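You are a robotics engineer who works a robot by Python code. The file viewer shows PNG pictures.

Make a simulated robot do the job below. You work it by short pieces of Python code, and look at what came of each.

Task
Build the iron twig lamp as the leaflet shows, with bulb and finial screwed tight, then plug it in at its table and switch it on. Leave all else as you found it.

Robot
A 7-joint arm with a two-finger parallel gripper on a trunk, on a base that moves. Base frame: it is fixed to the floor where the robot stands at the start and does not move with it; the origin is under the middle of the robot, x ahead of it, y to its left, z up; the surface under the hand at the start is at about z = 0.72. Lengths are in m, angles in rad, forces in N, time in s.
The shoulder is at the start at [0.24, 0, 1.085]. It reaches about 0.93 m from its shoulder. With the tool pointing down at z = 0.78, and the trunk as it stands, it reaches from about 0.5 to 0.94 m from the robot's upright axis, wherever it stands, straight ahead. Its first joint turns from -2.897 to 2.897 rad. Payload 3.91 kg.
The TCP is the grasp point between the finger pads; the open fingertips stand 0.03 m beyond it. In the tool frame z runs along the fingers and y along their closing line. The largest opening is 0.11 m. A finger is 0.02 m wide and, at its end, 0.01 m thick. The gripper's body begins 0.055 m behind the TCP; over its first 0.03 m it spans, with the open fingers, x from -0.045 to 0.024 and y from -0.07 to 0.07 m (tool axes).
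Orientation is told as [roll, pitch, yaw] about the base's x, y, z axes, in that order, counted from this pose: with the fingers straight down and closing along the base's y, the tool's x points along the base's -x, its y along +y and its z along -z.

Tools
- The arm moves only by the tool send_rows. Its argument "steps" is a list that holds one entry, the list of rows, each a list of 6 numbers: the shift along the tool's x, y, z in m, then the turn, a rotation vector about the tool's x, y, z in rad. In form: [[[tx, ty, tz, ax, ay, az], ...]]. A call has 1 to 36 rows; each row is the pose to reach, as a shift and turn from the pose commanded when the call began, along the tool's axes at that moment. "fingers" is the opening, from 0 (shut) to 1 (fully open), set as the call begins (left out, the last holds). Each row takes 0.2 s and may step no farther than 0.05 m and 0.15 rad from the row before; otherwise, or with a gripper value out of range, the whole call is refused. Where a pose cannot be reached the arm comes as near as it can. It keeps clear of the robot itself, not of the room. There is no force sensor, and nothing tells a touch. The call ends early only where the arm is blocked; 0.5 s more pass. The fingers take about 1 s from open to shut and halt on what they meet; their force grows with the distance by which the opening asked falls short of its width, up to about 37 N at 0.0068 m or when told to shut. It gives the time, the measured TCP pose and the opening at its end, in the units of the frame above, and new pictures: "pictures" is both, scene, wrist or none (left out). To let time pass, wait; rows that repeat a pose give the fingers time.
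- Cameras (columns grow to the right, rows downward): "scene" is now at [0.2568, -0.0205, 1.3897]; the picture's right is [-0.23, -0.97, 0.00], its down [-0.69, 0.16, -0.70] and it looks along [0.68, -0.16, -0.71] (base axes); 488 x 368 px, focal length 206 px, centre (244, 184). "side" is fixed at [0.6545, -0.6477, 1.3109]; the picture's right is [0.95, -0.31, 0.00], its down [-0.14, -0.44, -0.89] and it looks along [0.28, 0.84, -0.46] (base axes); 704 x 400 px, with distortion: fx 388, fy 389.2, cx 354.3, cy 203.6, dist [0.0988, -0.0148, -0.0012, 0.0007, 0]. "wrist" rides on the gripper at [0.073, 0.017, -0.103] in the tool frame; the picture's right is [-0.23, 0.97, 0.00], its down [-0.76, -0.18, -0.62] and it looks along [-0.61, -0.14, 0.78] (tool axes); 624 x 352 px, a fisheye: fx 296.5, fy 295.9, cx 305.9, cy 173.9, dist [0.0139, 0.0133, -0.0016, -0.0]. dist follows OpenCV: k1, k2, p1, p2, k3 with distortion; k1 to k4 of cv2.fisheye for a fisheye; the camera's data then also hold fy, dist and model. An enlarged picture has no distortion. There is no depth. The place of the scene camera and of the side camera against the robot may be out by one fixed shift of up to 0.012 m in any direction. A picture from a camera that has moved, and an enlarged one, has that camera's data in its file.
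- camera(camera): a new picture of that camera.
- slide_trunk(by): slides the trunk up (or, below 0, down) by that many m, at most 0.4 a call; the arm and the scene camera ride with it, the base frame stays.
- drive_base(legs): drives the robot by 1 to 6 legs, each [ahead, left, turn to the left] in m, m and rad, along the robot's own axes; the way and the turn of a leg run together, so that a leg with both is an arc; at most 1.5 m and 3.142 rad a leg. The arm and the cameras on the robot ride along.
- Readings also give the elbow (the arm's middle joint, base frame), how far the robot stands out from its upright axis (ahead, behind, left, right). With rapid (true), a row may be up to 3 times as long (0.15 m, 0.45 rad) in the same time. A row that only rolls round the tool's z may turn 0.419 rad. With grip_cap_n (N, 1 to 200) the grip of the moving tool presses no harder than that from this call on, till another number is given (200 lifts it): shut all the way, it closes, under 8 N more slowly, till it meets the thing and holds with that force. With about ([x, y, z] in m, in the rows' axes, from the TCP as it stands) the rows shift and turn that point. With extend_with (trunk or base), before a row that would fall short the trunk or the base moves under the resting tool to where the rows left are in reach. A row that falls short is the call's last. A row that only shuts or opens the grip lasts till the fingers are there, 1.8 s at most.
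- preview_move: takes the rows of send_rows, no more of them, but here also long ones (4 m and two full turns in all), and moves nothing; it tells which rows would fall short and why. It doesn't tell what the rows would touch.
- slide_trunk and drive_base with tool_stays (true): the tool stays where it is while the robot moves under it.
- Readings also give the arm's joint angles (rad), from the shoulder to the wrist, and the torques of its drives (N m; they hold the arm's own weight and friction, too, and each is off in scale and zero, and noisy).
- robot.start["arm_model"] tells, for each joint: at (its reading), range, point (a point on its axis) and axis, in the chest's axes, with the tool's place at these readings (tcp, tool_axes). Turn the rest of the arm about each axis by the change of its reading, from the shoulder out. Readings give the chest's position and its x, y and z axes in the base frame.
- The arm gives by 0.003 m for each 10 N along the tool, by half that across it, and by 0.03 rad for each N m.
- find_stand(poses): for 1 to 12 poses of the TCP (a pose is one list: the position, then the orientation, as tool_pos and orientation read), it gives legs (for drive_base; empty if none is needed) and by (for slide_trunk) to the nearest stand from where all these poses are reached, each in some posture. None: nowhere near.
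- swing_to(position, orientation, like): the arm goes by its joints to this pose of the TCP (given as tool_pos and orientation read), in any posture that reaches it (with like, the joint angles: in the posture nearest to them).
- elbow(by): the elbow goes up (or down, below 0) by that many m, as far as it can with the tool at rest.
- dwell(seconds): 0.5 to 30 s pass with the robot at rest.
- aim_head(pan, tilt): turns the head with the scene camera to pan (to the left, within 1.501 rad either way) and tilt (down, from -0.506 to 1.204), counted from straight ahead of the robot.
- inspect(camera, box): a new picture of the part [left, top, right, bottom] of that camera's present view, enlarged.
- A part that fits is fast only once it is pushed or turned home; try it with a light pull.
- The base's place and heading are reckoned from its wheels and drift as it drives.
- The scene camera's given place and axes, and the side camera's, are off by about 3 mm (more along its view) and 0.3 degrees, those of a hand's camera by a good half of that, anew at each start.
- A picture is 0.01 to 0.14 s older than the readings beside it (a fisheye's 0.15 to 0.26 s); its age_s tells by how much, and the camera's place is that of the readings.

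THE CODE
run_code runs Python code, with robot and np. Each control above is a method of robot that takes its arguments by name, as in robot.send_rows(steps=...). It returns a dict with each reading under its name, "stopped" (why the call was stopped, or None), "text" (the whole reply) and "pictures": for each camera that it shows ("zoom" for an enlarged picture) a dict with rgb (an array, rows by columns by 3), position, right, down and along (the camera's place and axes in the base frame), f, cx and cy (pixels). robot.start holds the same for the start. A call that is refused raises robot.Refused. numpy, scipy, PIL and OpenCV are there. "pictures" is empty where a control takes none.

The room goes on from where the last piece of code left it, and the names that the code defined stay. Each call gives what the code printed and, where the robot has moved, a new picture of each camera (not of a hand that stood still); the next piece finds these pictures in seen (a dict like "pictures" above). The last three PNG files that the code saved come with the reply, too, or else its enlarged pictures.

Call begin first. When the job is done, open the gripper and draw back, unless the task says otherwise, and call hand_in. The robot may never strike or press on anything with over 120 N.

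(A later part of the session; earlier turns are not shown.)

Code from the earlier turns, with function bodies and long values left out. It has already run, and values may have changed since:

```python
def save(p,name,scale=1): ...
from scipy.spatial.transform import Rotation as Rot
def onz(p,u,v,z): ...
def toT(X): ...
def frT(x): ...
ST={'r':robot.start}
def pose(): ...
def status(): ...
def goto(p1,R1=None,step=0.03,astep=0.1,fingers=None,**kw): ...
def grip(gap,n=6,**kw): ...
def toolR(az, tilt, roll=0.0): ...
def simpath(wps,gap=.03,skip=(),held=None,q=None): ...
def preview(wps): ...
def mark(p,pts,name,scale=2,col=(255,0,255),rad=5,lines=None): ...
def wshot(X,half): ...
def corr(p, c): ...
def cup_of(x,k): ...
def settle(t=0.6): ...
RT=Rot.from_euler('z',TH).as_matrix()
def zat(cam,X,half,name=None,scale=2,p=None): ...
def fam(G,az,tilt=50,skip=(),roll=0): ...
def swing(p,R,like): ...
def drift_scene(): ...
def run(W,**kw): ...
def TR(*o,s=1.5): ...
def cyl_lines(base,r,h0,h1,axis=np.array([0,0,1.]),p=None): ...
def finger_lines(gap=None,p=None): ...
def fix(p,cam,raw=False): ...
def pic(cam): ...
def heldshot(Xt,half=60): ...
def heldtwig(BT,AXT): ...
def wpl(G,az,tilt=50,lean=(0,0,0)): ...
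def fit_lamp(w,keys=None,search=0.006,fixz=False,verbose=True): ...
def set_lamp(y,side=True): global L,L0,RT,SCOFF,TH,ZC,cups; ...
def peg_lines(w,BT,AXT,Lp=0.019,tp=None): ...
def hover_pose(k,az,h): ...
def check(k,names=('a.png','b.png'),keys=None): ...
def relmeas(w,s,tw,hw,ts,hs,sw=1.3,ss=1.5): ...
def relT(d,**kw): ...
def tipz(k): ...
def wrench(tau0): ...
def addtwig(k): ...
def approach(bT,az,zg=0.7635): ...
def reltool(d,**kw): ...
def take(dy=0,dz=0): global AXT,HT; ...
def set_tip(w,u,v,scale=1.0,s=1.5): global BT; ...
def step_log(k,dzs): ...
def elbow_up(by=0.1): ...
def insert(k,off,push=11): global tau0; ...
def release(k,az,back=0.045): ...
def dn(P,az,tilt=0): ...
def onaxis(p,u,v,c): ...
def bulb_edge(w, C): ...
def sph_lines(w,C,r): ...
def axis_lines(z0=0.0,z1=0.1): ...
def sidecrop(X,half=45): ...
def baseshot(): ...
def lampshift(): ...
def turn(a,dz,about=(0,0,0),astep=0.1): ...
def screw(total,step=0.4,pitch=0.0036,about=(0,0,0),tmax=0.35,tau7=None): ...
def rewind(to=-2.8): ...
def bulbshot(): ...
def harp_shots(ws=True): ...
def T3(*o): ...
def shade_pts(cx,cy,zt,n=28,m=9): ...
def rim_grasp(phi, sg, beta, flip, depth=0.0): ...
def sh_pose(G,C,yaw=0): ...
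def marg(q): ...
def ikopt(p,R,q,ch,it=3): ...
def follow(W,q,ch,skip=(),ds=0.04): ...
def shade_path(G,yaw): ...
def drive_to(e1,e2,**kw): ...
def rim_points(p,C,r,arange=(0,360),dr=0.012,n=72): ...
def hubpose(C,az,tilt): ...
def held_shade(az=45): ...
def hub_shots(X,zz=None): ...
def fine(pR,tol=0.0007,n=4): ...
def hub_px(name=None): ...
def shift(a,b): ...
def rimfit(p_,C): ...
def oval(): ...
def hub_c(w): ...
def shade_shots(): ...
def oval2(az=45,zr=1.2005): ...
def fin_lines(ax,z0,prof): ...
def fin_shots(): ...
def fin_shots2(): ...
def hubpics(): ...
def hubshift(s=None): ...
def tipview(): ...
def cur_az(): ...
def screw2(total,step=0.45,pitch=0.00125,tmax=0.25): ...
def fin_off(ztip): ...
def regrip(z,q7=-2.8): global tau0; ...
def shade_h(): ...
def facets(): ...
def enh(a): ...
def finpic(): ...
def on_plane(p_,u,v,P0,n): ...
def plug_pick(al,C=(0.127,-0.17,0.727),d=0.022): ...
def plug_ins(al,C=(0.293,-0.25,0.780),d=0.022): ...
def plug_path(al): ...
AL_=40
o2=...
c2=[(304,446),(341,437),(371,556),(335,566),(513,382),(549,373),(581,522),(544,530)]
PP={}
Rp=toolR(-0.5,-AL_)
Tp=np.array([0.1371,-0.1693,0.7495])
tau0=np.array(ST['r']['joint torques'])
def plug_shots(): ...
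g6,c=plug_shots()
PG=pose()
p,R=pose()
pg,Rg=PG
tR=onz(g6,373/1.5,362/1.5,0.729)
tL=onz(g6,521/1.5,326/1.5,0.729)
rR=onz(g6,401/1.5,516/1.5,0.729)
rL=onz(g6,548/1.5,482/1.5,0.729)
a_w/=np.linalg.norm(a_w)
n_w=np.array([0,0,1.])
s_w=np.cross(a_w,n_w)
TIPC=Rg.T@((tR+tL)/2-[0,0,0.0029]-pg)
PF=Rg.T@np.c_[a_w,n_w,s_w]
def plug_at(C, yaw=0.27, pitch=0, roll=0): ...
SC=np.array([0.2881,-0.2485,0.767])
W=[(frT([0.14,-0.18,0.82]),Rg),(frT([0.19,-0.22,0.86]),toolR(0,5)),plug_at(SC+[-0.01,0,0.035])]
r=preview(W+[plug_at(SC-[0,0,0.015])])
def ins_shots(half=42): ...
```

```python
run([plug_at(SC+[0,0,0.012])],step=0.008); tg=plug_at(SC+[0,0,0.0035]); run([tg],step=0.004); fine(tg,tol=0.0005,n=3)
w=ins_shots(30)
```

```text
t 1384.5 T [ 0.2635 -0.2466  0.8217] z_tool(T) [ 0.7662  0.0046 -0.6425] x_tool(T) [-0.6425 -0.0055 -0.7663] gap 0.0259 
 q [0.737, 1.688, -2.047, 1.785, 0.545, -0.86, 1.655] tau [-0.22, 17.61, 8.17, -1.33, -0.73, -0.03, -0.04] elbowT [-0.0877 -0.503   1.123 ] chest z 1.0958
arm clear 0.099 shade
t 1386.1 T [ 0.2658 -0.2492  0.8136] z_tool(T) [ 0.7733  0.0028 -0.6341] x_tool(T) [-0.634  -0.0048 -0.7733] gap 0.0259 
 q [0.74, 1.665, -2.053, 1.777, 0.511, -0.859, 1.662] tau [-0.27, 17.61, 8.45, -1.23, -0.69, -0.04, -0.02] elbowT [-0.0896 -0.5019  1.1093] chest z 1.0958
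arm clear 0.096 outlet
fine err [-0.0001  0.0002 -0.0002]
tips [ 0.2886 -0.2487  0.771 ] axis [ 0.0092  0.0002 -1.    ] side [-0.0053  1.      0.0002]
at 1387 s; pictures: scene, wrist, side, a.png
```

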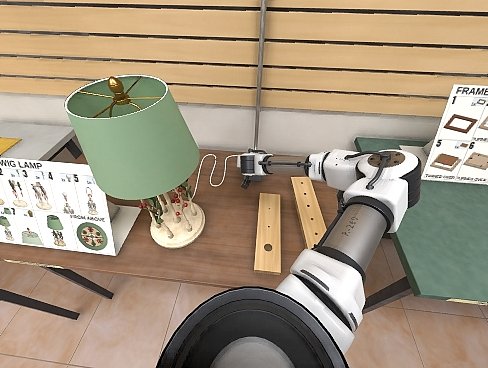

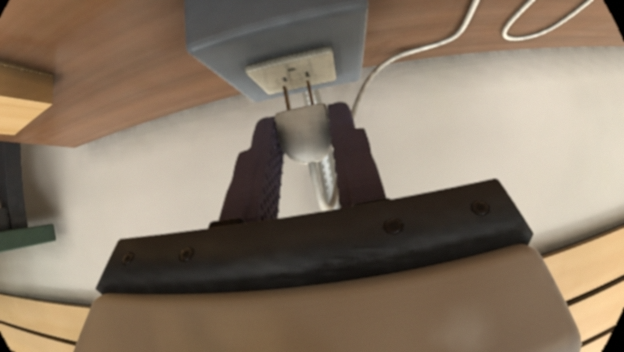

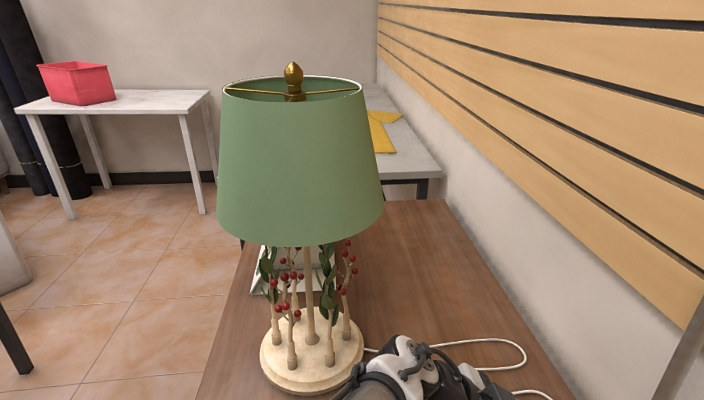

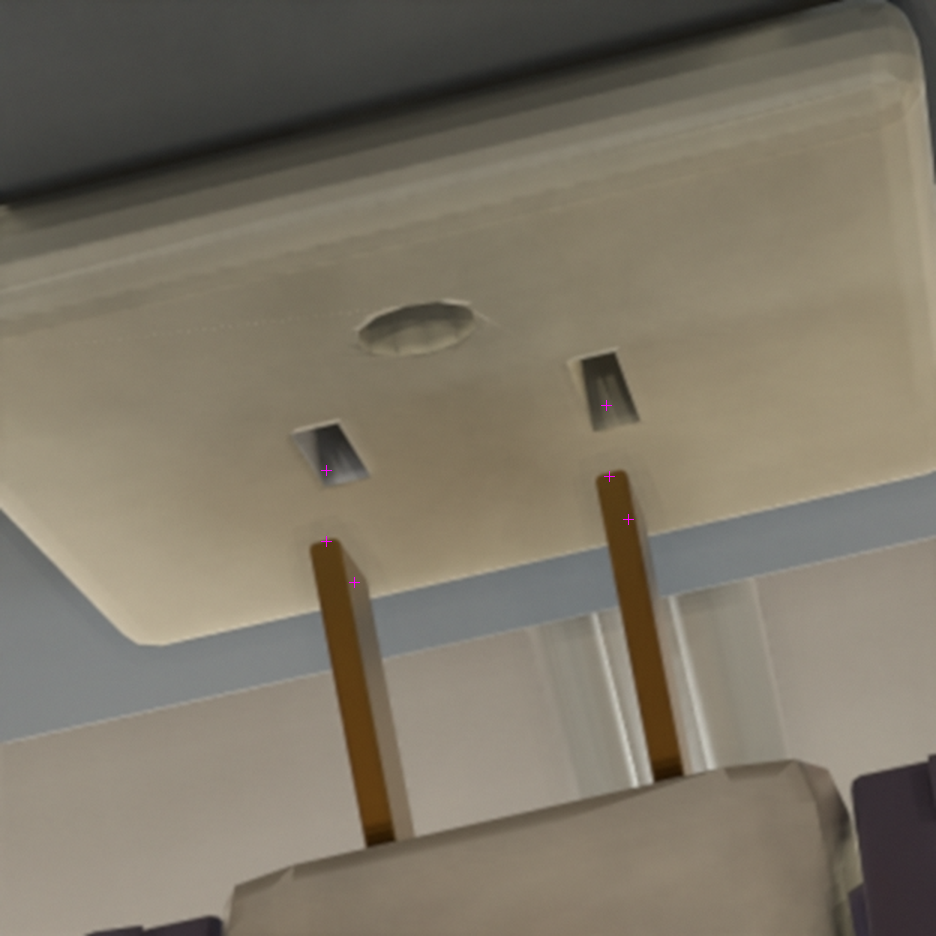

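```python
tau0=np.array(ST['r']['joint torques'])
def tips(): p,R=pose(); return toT(p+R@TIPC)
for i in range(10):
    relT([0,0,-0.001]); F=wrench(tau0); print(tips(),F)
    if F[2]>2.5 or tips()[2]<0.7625: break
w=ins_shots(30)
```

```text
[ 0.2882 -0.2491  0.771 ] [ 0.2754  0.1968 -0.7655]
[ 0.2893 -0.2496  0.7694] [ 0.2187  0.2096 -0.9727]
[ 0.2885 -0.248   0.7687] [-1.8937  0.2293  0.3389]
[ 0.2875 -0.2473  0.7678] [-1.0191  0.3218 -0.3556]
[ 0.2879 -0.2483  0.766 ] [-1.4423  0.1717  0.3328]
[ 0.2878 -0.2481  0.7652] [-0.4992  0.3486 -0.4981]
[ 0.2889 -0.249   0.7633] [-1.3605  0.0305  0.0811]
[ 0.2889 -0.249   0.7633] [-0.8881 -0.1651 -0.0281]
[ 0.2884 -0.2486  0.7628] [-1.9431  0.0875  0.4816]
[ 0.2878 -0.2474  0.7597] [-0.6526  0.7285 -0.1785]
tips [ 0.2878 -0.2474  0.7597] axis [ 0.0082 -0.001  -1.    ] side [-0.0047  1.     -0.0011]
at 1398 s; pictures: scene, wrist, side, a.png
```

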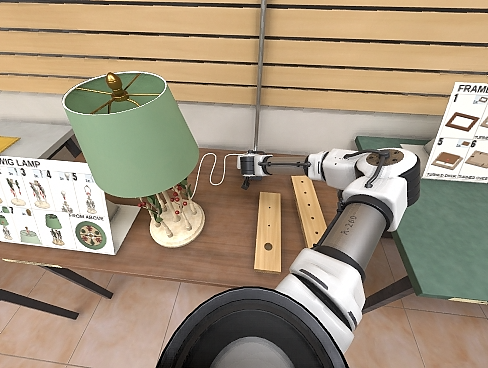

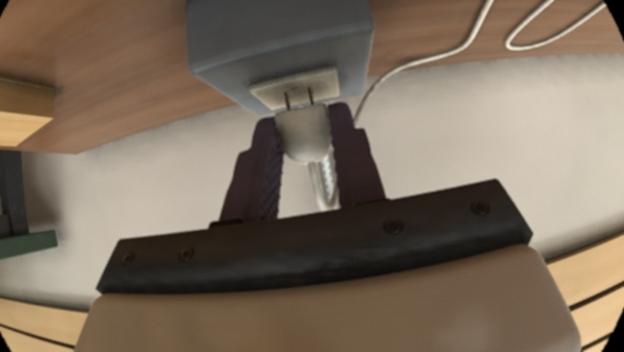

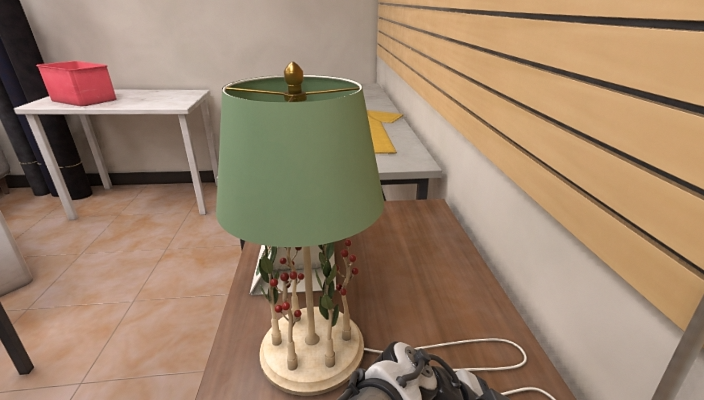

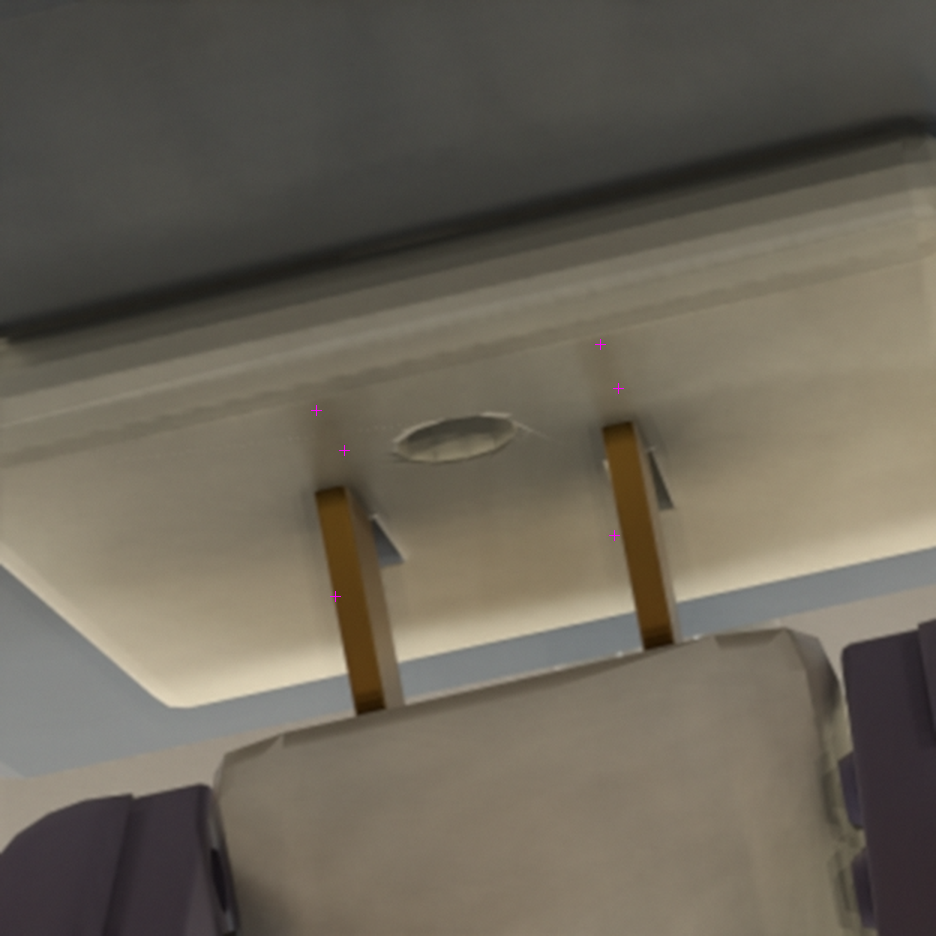

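```python
p,R=pose(); T_=p+R@TIPC
# where the blades' front edges cross the plate
F0=T_+R@PF@np.array([0,.0029,0]); nn=R@PF[:,1]
bR=on_plane(w,331/1.5,489/1.5,F0,nn); bL=on_plane(w,619/1.5,424/1.5,F0,nn); print(toT(bR),toT(bL)); zf=(bR[2]+bL[2])/2
for nm,uv in (('R front',(375,516)),('R rear',(404,560)),('L front a',(604,461)),('L front b',(652,449)),('L rear',(673,508)),('earth',(456,437))):
    print(nm,toT(onz(w,uv[0]/1.5,uv[1]/1.5,zf)))
print(toT(onz(o2,394/1.5,284/1.5,0.7679)),toT(onz(o2,394/1.5,284/1.5,zf)),[toT(onz(o2,u/1.5,v/1.5,zf)) for u,v in c2])
relT([0,0,0.006],step=0.003); print(tips(),wrench(tau0))
w=ins_shots(30)
```

```text
[ 0.2849 -0.2537  0.7633] [ 0.2849 -0.2408  0.7633]
R front [ 0.2899 -0.2527  0.7633]
R rear [ 0.2973 -0.2529  0.7633]
L front a [ 0.2894 -0.2421  0.7633]
L front b [ 0.2892 -0.2399  0.7633]
L rear [ 0.2984 -0.2401  0.7633]
earth [ 0.2819 -0.2475  0.7633]
[ 0.2768 -0.2491  0.7679] [ 0.2782 -0.2495  0.7633] [array([ 0.2861, -0.257 ,  0.7633]), array([ 0.2861, -0.2547,  0.7633]), array([ 0.2936, -0.2548,  0.7633]), array([ 0.2937, -0.2571,  0.7633]), array([ 0.2853, -0.2441,  0.7633]), array([ 0.2852, -0.242 ,  0.7633]), array([ 0.2944, -0.242 ,  0.7633]), array([ 0.2944, -0.2443,  0.7633])]
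[ 0.2884 -0.2481  0.7671] [-1.2178 -0.292   0.7412]
tips [ 0.2884 -0.2481  0.7671] axis [ 0.0092  0.0002 -1.    ] side [-0.0053  1.      0.0002]
at 1399 s; pictures: scene, wrist, side, a.png
```

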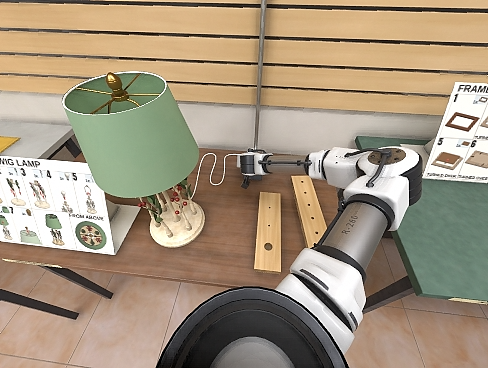

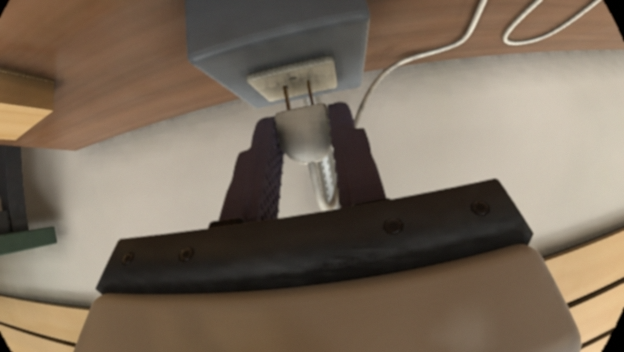

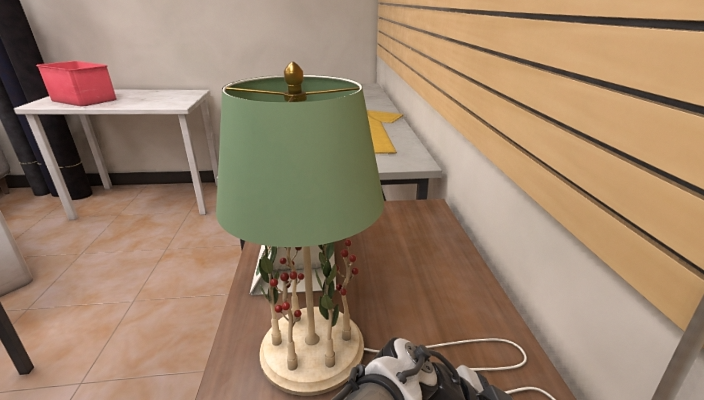

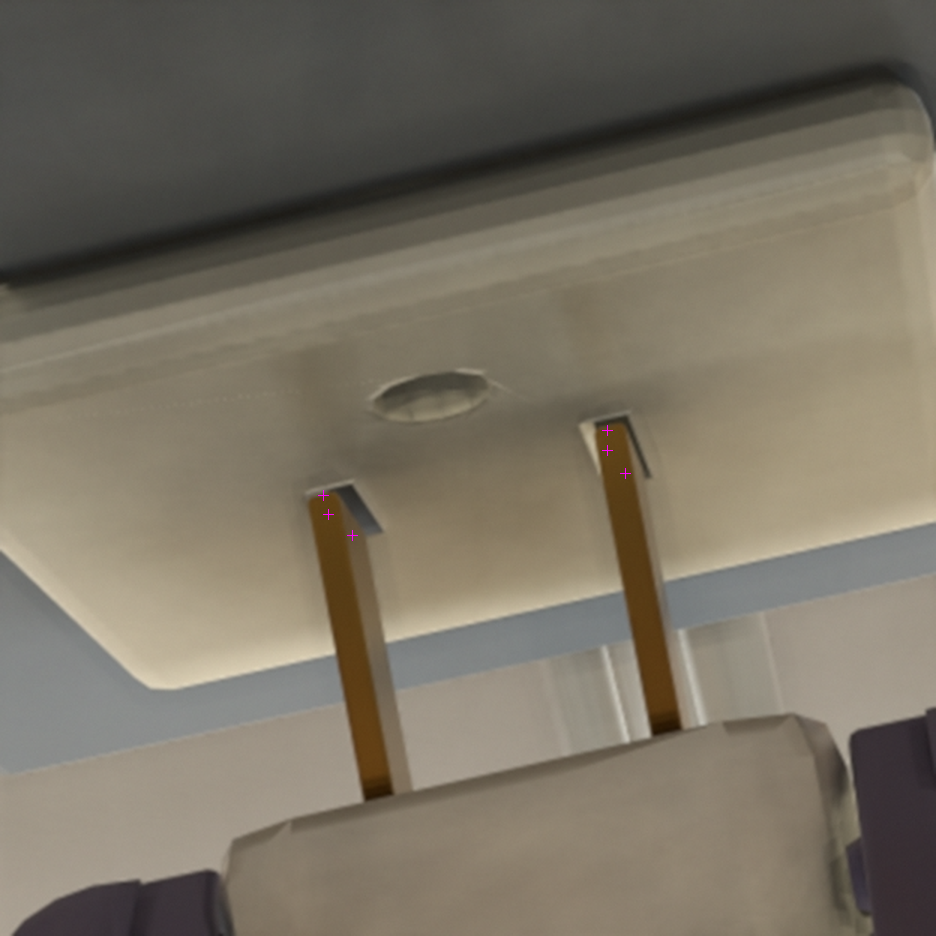

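```python
SC2=np.array([0.2935,-0.2474,0.7633])
tg=plug_at(SC2+[0,0,0.003]); goto(*tg,step=0.003); settle(); fine(tg,tol=0.0005,n=3); tau0=np.array(ST['r']['joint torques'])
for i in range(8):
    relT([0,0,-0.001]); F=wrench(tau0); print(tips(),F)
    if F[2]>2.5 or tips()[2]<0.7618: break
SC=SC2.copy(); w=ins_shots(30)
```

```text
fine err [ 0.0006 -0.0006  0.0004]
[ 0.2927 -0.2472  0.7649] [-0.5483 -0.536   0.6275]
[ 0.2927 -0.2471  0.7649] [-0.7048  0.3631  0.2491]
[ 0.2934 -0.2463  0.7648] [ 0.8773  0.3857 -0.2003]
[ 0.2929 -0.2477  0.7626] [-0.0897  0.0084  0.2786]
[ 0.293  -0.2479  0.7629] [-0.1165  0.3295  0.071 ]
[ 0.2925 -0.2471  0.7605] [ 0.7019  0.247  -0.208 ]
tips [ 0.2925 -0.2471  0.7605] axis [-0.0008 -0.0005 -1.    ] side [ 0.0055  1.     -0.0005]
at 1410 s; pictures: scene, wrist, side, a.png
```

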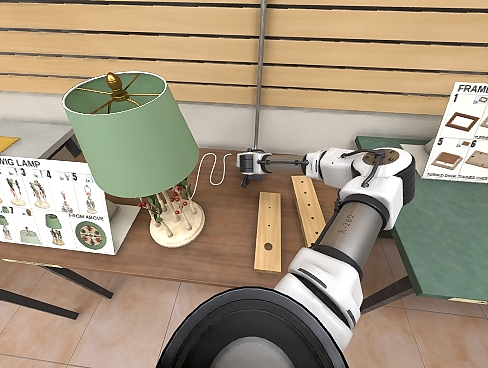

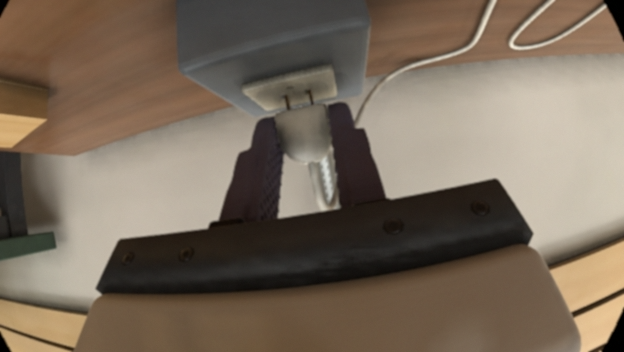

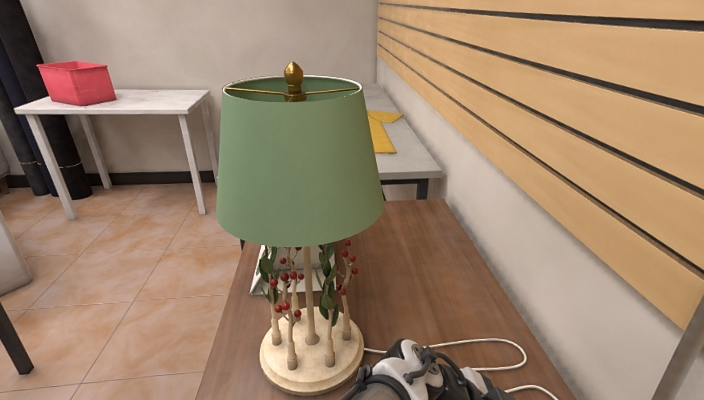

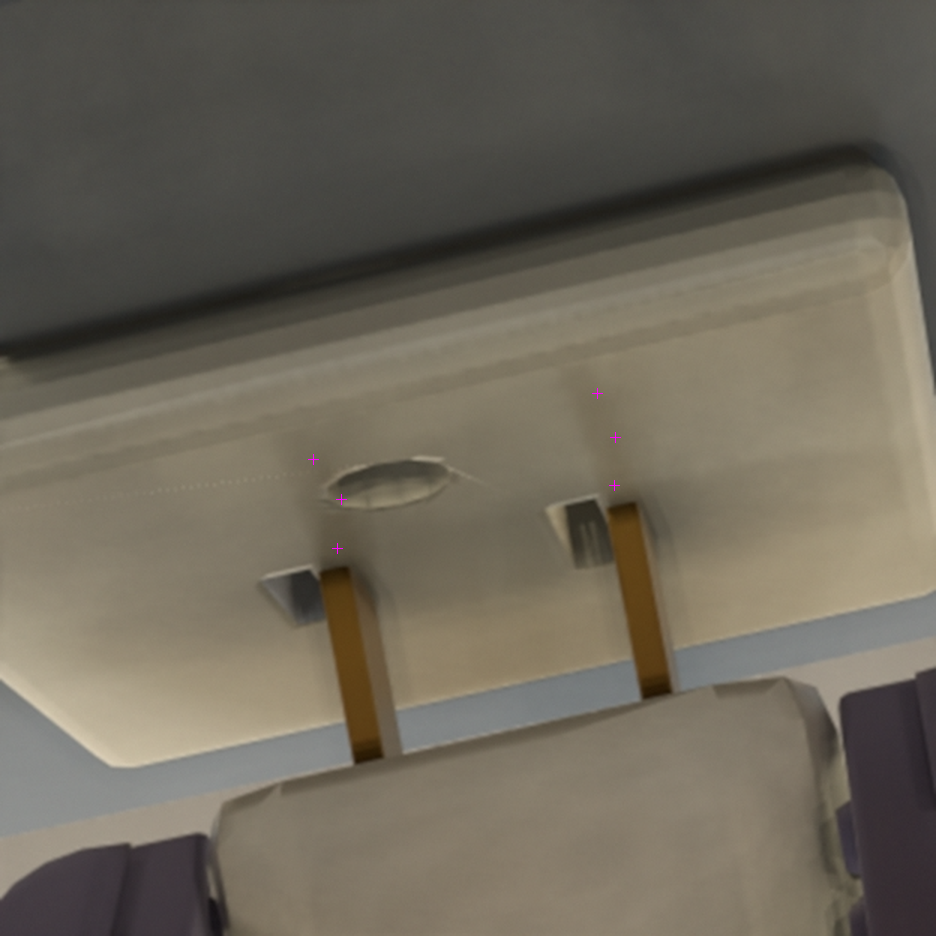

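```python
print(status())
print(tips(), toT(tips()) if np.linalg.norm(tips()[:2])>0.6 else None)
```

```text
t 1410.2 T [ 0.2691 -0.2464  0.8039] z_tool(T) [ 0.7669 -0.0059 -0.6418] x_tool(T) [-0.6418  0.0016 -0.7669] gap 0.0259 
 q [0.717, 1.665, -2.059, 1.752, 0.529, -0.857, 1.665] tau [-0.15, 17.32, 8.3, -0.94, -0.73, -0.03, 0.03] elbowT [-0.0837 -0.4975  1.1064] chest z 1.0887
None
[ 0.2925 -0.2471  0.7605] None
at 1410 s; pictures: none, as the robot has not moved
```

```python
w=ins_shots(30)
import shutil; shutil.copy('a.png','b.png')
relT([0,0,0.007]); print(tips())
relT([-0.0005,-0.0021,0]); print(tips())
tau0=np.array(ST['r']['joint torques'])
relT([0,0,-0.005]); print(tips(), wrench(tau0))
w=ins_shots(30)
```

```text
tips [ 0.2925 -0.2471  0.7605] axis [-0.0008 -0.0005 -1.    ] side [ 0.0055  1.     -0.0005]
[ 0.2946 -0.2473  0.7679]
[ 0.2923 -0.25    0.7675]
[ 0.2913 -0.2496  0.7617] [ 0.6117 -0.1609 -0.5158]
tips [ 0.2913 -0.2496  0.7617] axis [-0.0008 -0.0005 -1.    ] side [ 0.0055  1.     -0.0005]
at 1414 s; pictures: scene, wrist, side, b.png, a.png
```

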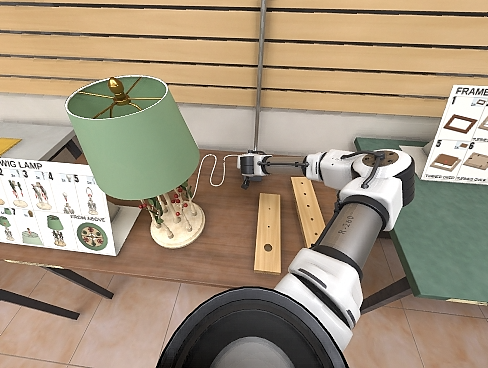

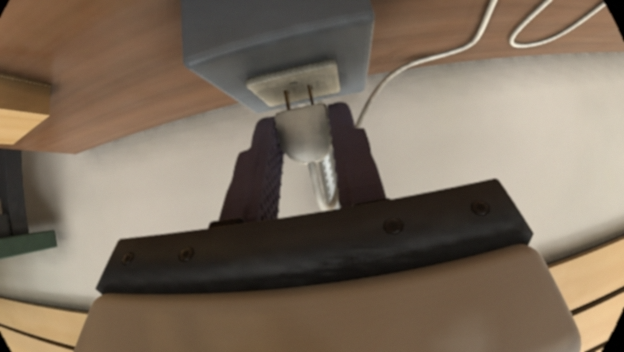

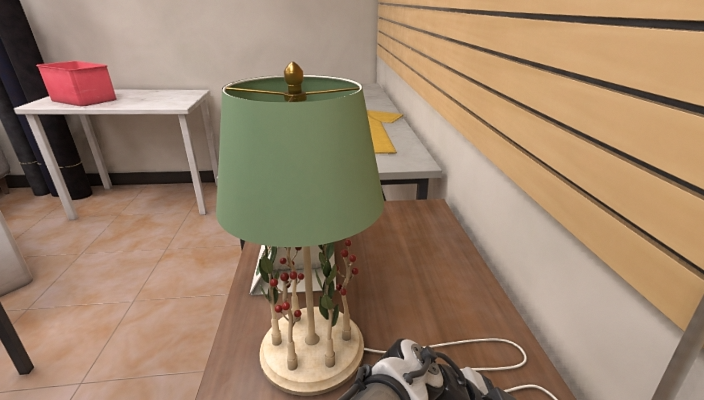

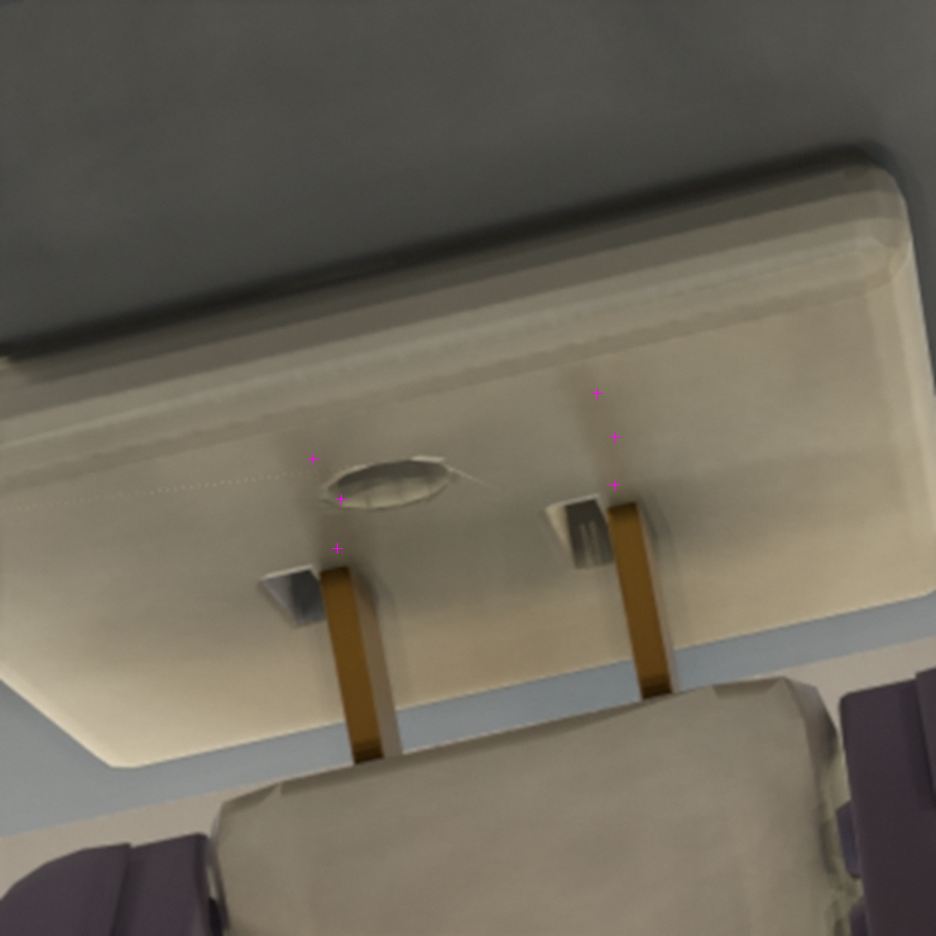

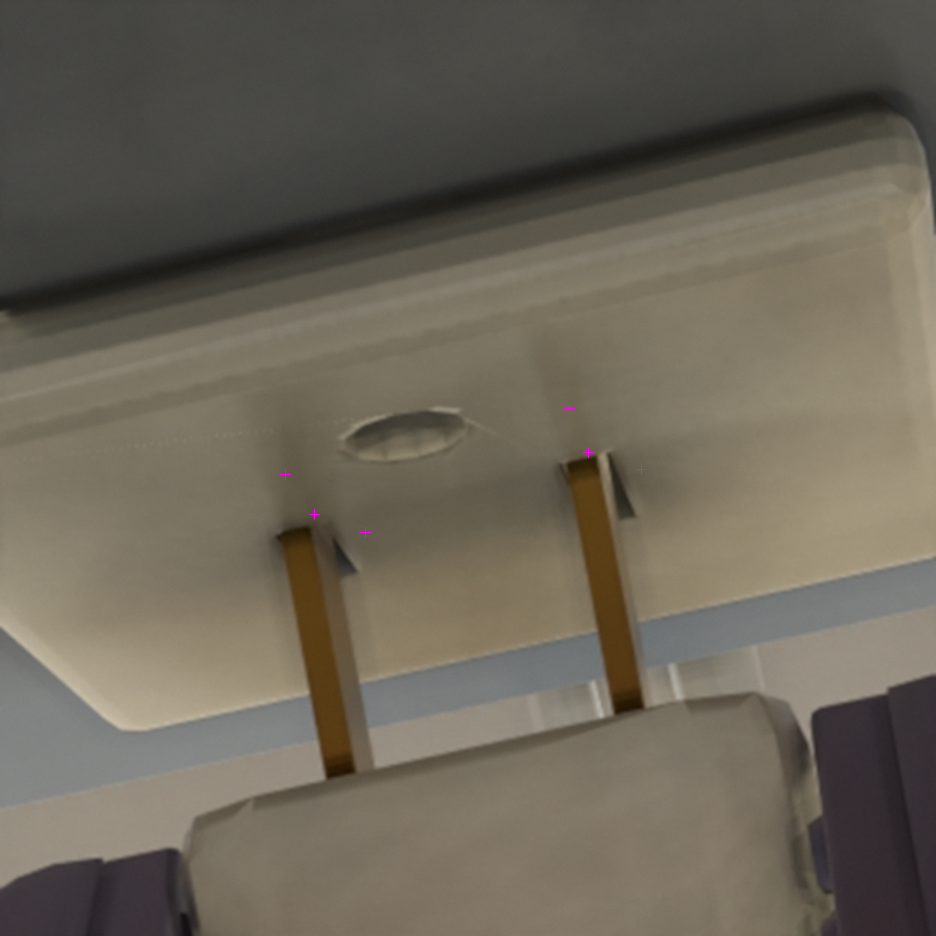

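```python
relT([0.0003,0.0002,-0.003]); print(tips(), wrench(tau0))
for i in range(2):
    relT([0,0,-0.003]); F=wrench(tau0); print(tips(), F)
    if F[2]>12: break
w=ins_shots(36)
```

```text
[ 0.2919 -0.249   0.76  ] [ 0.8503  0.067  -0.6936]
[ 0.2935 -0.2502  0.7563] [-0.0609  0.0211 -0.0125]
[ 0.2918 -0.2496  0.7539] [ 0.8051  0.242  -0.2756]
tips [ 0.2918 -0.2496  0.7539] axis [-0.0018 -0.0018 -1.    ] side [ 0.004   1.     -0.0018]
at 1417 s; pictures: scene, wrist, side, a.png
```

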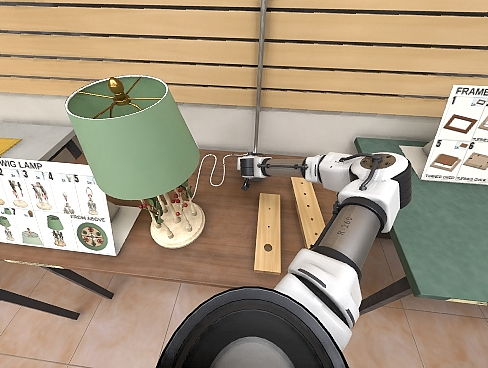

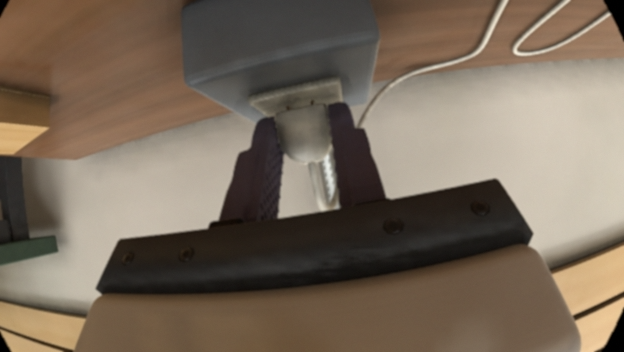

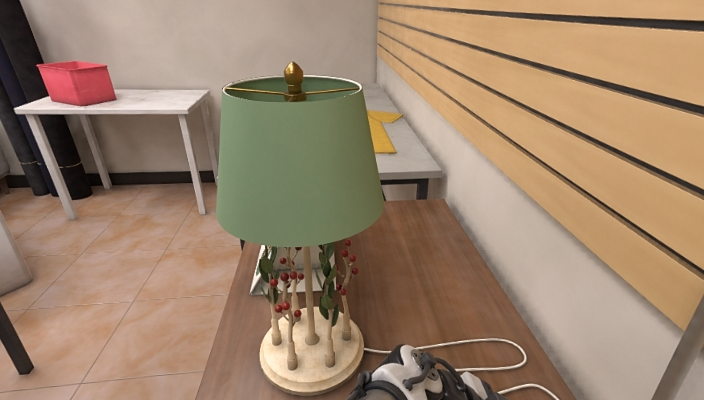

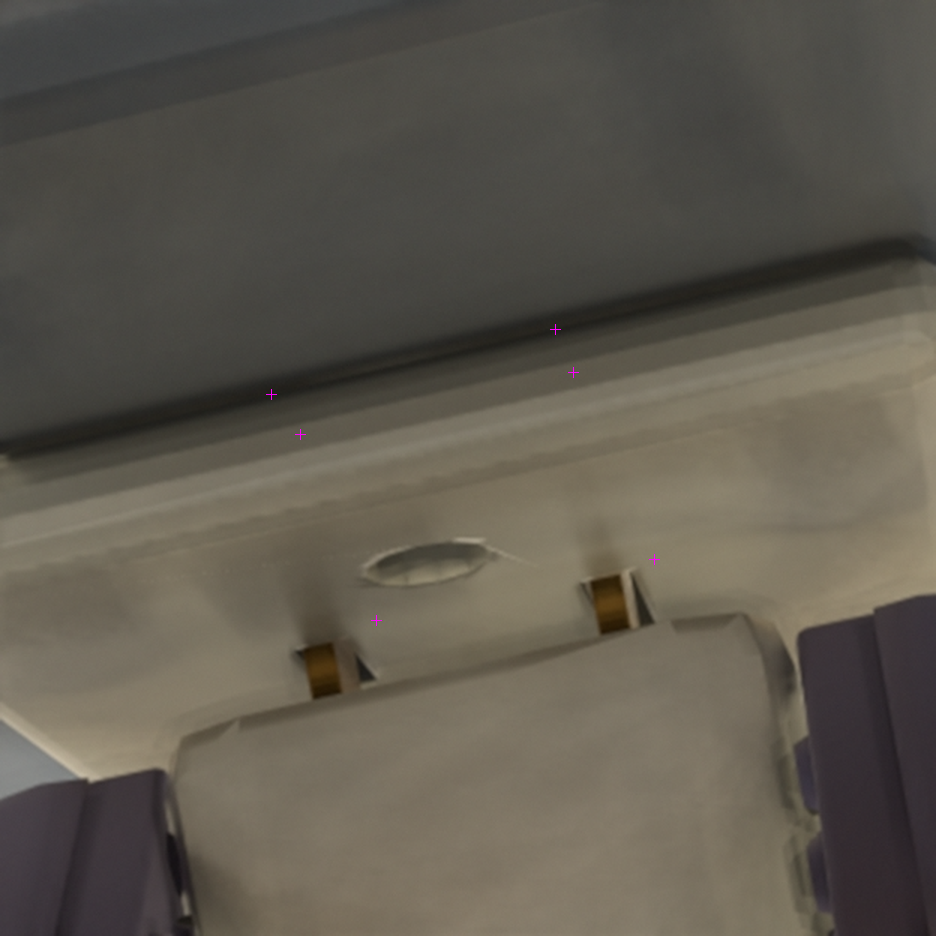

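```python
for i in range(4):
    relT([0,0,-0.002]); F=wrench(tau0); print(tips(), F, ST['r']['stopped'])
    if F[2]>8: break
w=ins_shots(36)
```

```text
[ 0.293  -0.2492  0.7513] [ 0.3102  0.083  -0.0404] None
[ 0.294  -0.249   0.7502] [ 1.552  -0.4803  2.6762] None
[ 0.2942 -0.249   0.7502] [ 1.9697 -0.5003  5.8454] None
[ 0.2942 -0.2491  0.7501] [ 1.9268 -0.2012  8.8371] None
tips [ 0.2942 -0.2491  0.7501] axis [ 0.0082  0.0008 -1.    ] side [0.004  1.     0.0008]
at 1422 s; pictures: scene, wrist, side, a.png
```

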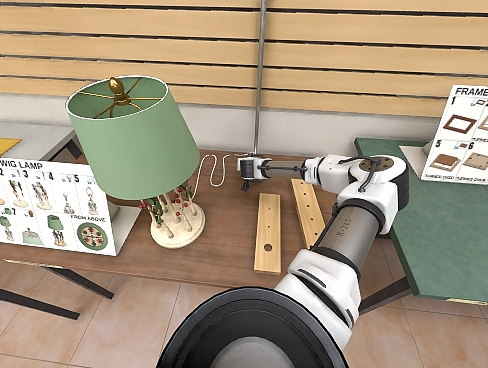

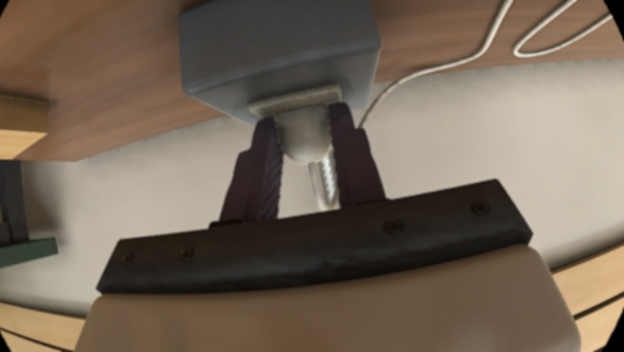

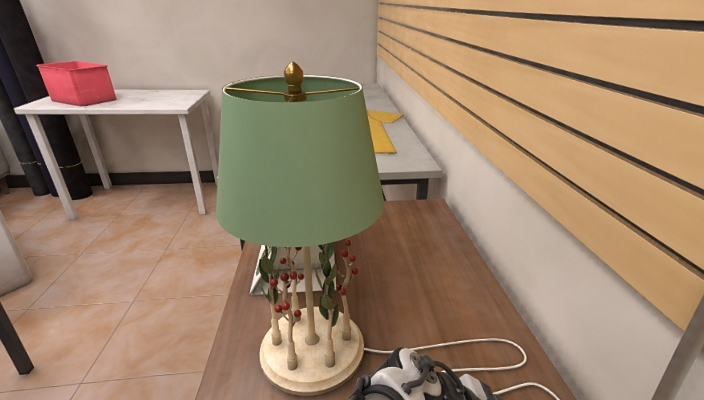

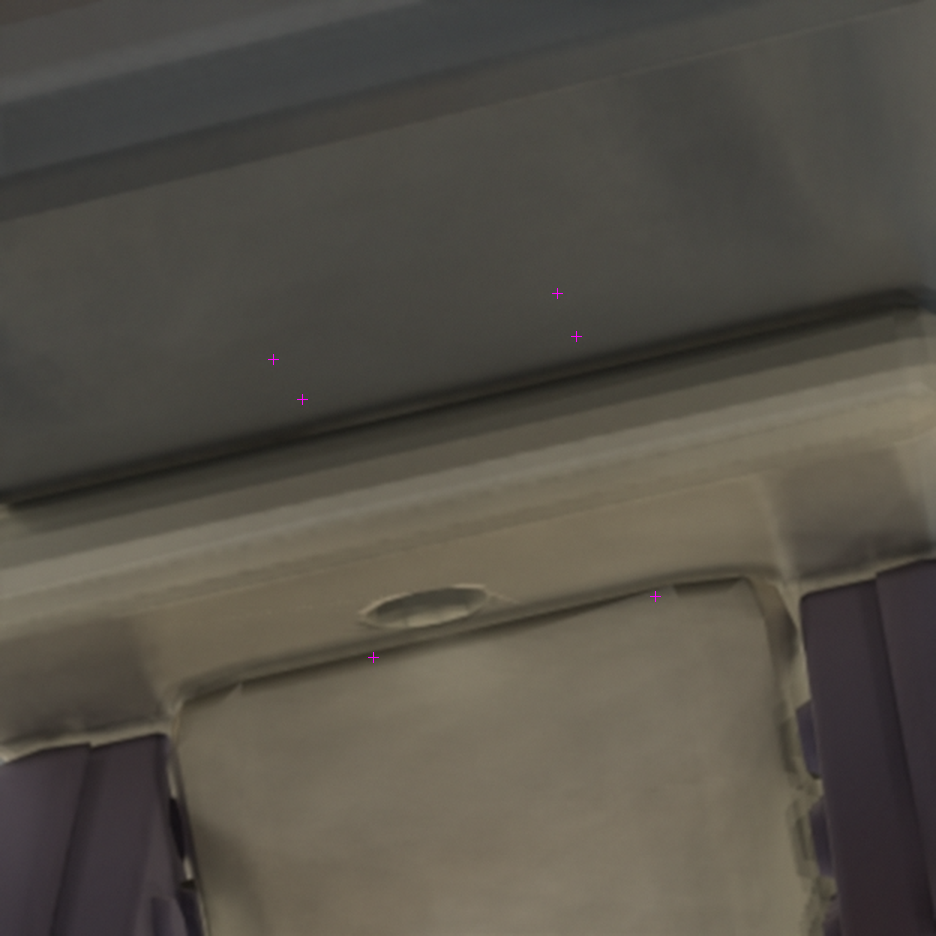

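```python
for i in range(2):
    relT([0,0,-0.002]); F=wrench(tau0); print(tips(), F, ST['r']['stopped'])
    if F[2]>14: break
w=ins_shots(36); shutil.copy('a.png','b.png')
for i in range(8):
    relT([0,0,0.002 if wrench(tau0)[2]>2.5 else 0.001]); F=wrench(tau0); print(tips(), F, ST['r']['stopped'])
    if F[2]<-2.5 or tips()[2]>0.7515: break
w=ins_shots(36)
```

```text
[ 0.2942 -0.2491  0.7502] [ 1.0985 -1.115  12.5497] None
[ 0.2944 -0.249   0.7502] [ 0.7182 -0.6328 16.3504] None
tips [ 0.2944 -0.249   0.7502] axis [ 0.0152  0.0014 -0.9999] side [0.0032 1.     0.0015]
[ 0.2942 -0.249   0.7502] [ 1.5067 -0.9052 12.4034] None
[ 0.2943 -0.249   0.7502] [4.3652 0.167  6.83  ] None
[ 0.2942 -0.2489  0.7501] [ 0.7529 -1.0599  6.2464] None
[ 0.2941 -0.2491  0.751 ] [2.2519 0.2342 2.9923] None
[ 0.2933 -0.2504  0.7517] [ 1.5194  0.1343 -0.7295] None
tips [ 0.2933 -0.2504  0.7517] axis [-0.0018 -0.0018 -1.    ] side [ 0.004   1.     -0.0018]
at 1429 s; pictures: scene, wrist, side, b.png, a.png
```

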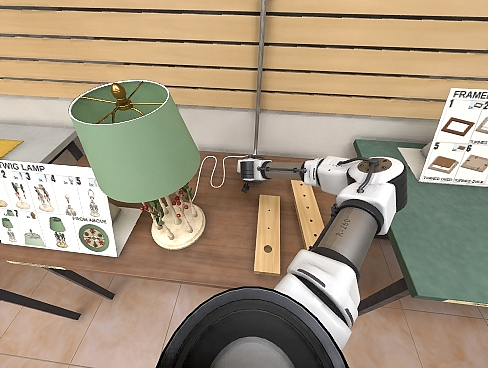

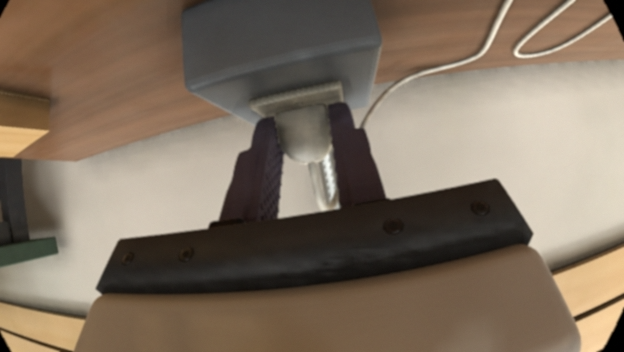

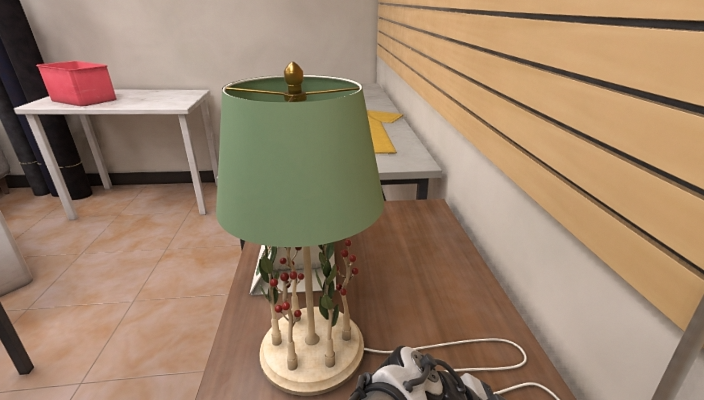

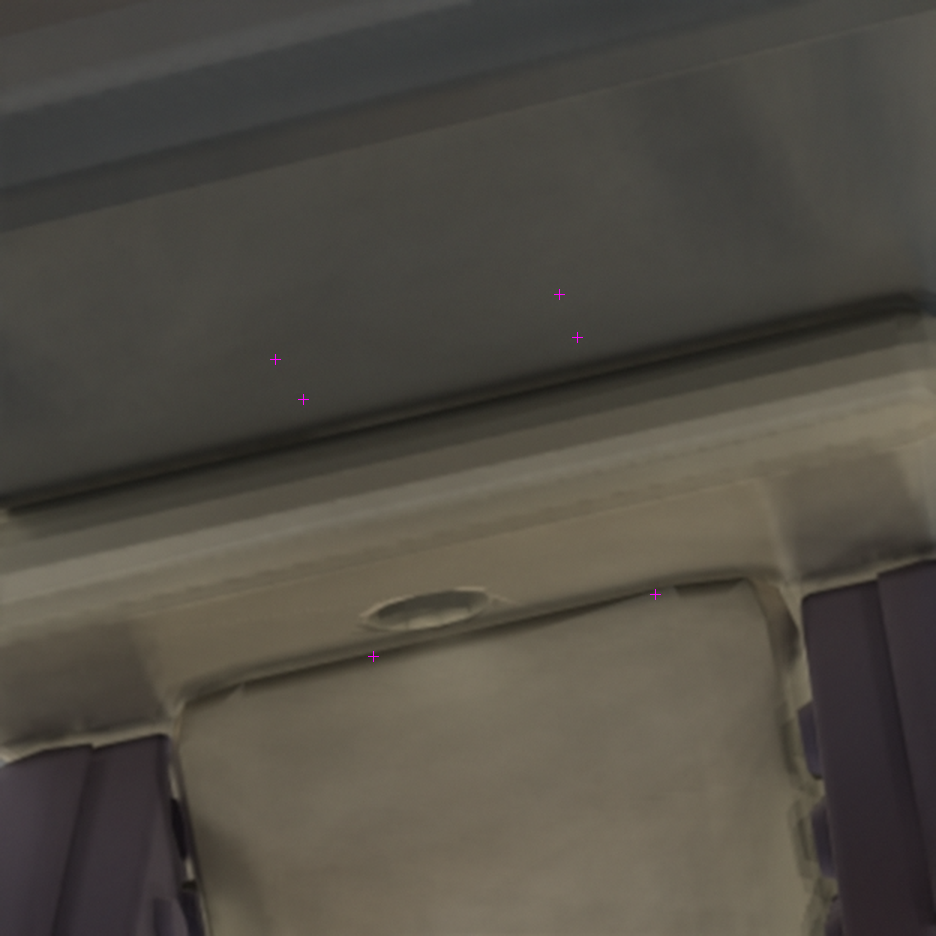

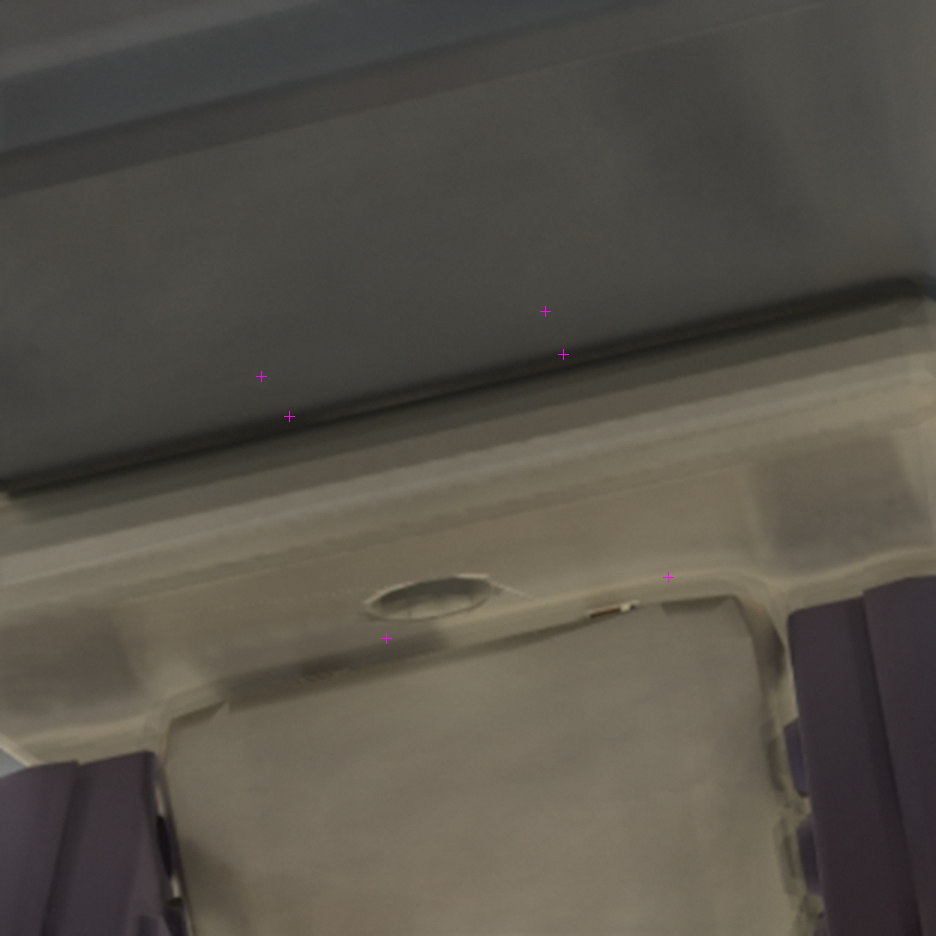

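```python
for i in range(3):
    relT([0,0,0.002]); F=wrench(tau0); print(tips(), F)
relT([0,0,0.013]); print(tips(), wrench(tau0))
p,R=pose()
w1=zat('wrist',p+R@TIPC+np.array([0,0,0.006]),26); save(w1,'a.png',1.6)
w2=zat('wrist',frT([0.292,-0.2494,0.765]),26); save(w2,'b.png',1.6)
```

```text
[ 0.2927 -0.2502  0.7533] [ 0.7465 -0.2864 -0.2305]
[ 0.2933 -0.249   0.7557] [ 1.4177  0.0253 -0.5787]
[ 0.2934 -0.2494  0.7576] [ 0.6485 -0.1193 -0.8173]
[ 0.2937 -0.2495  0.7708] [ 0.1022 -0.175   0.3617]
at 1433 s; pictures: scene, wrist, side, a.png, b.png
```

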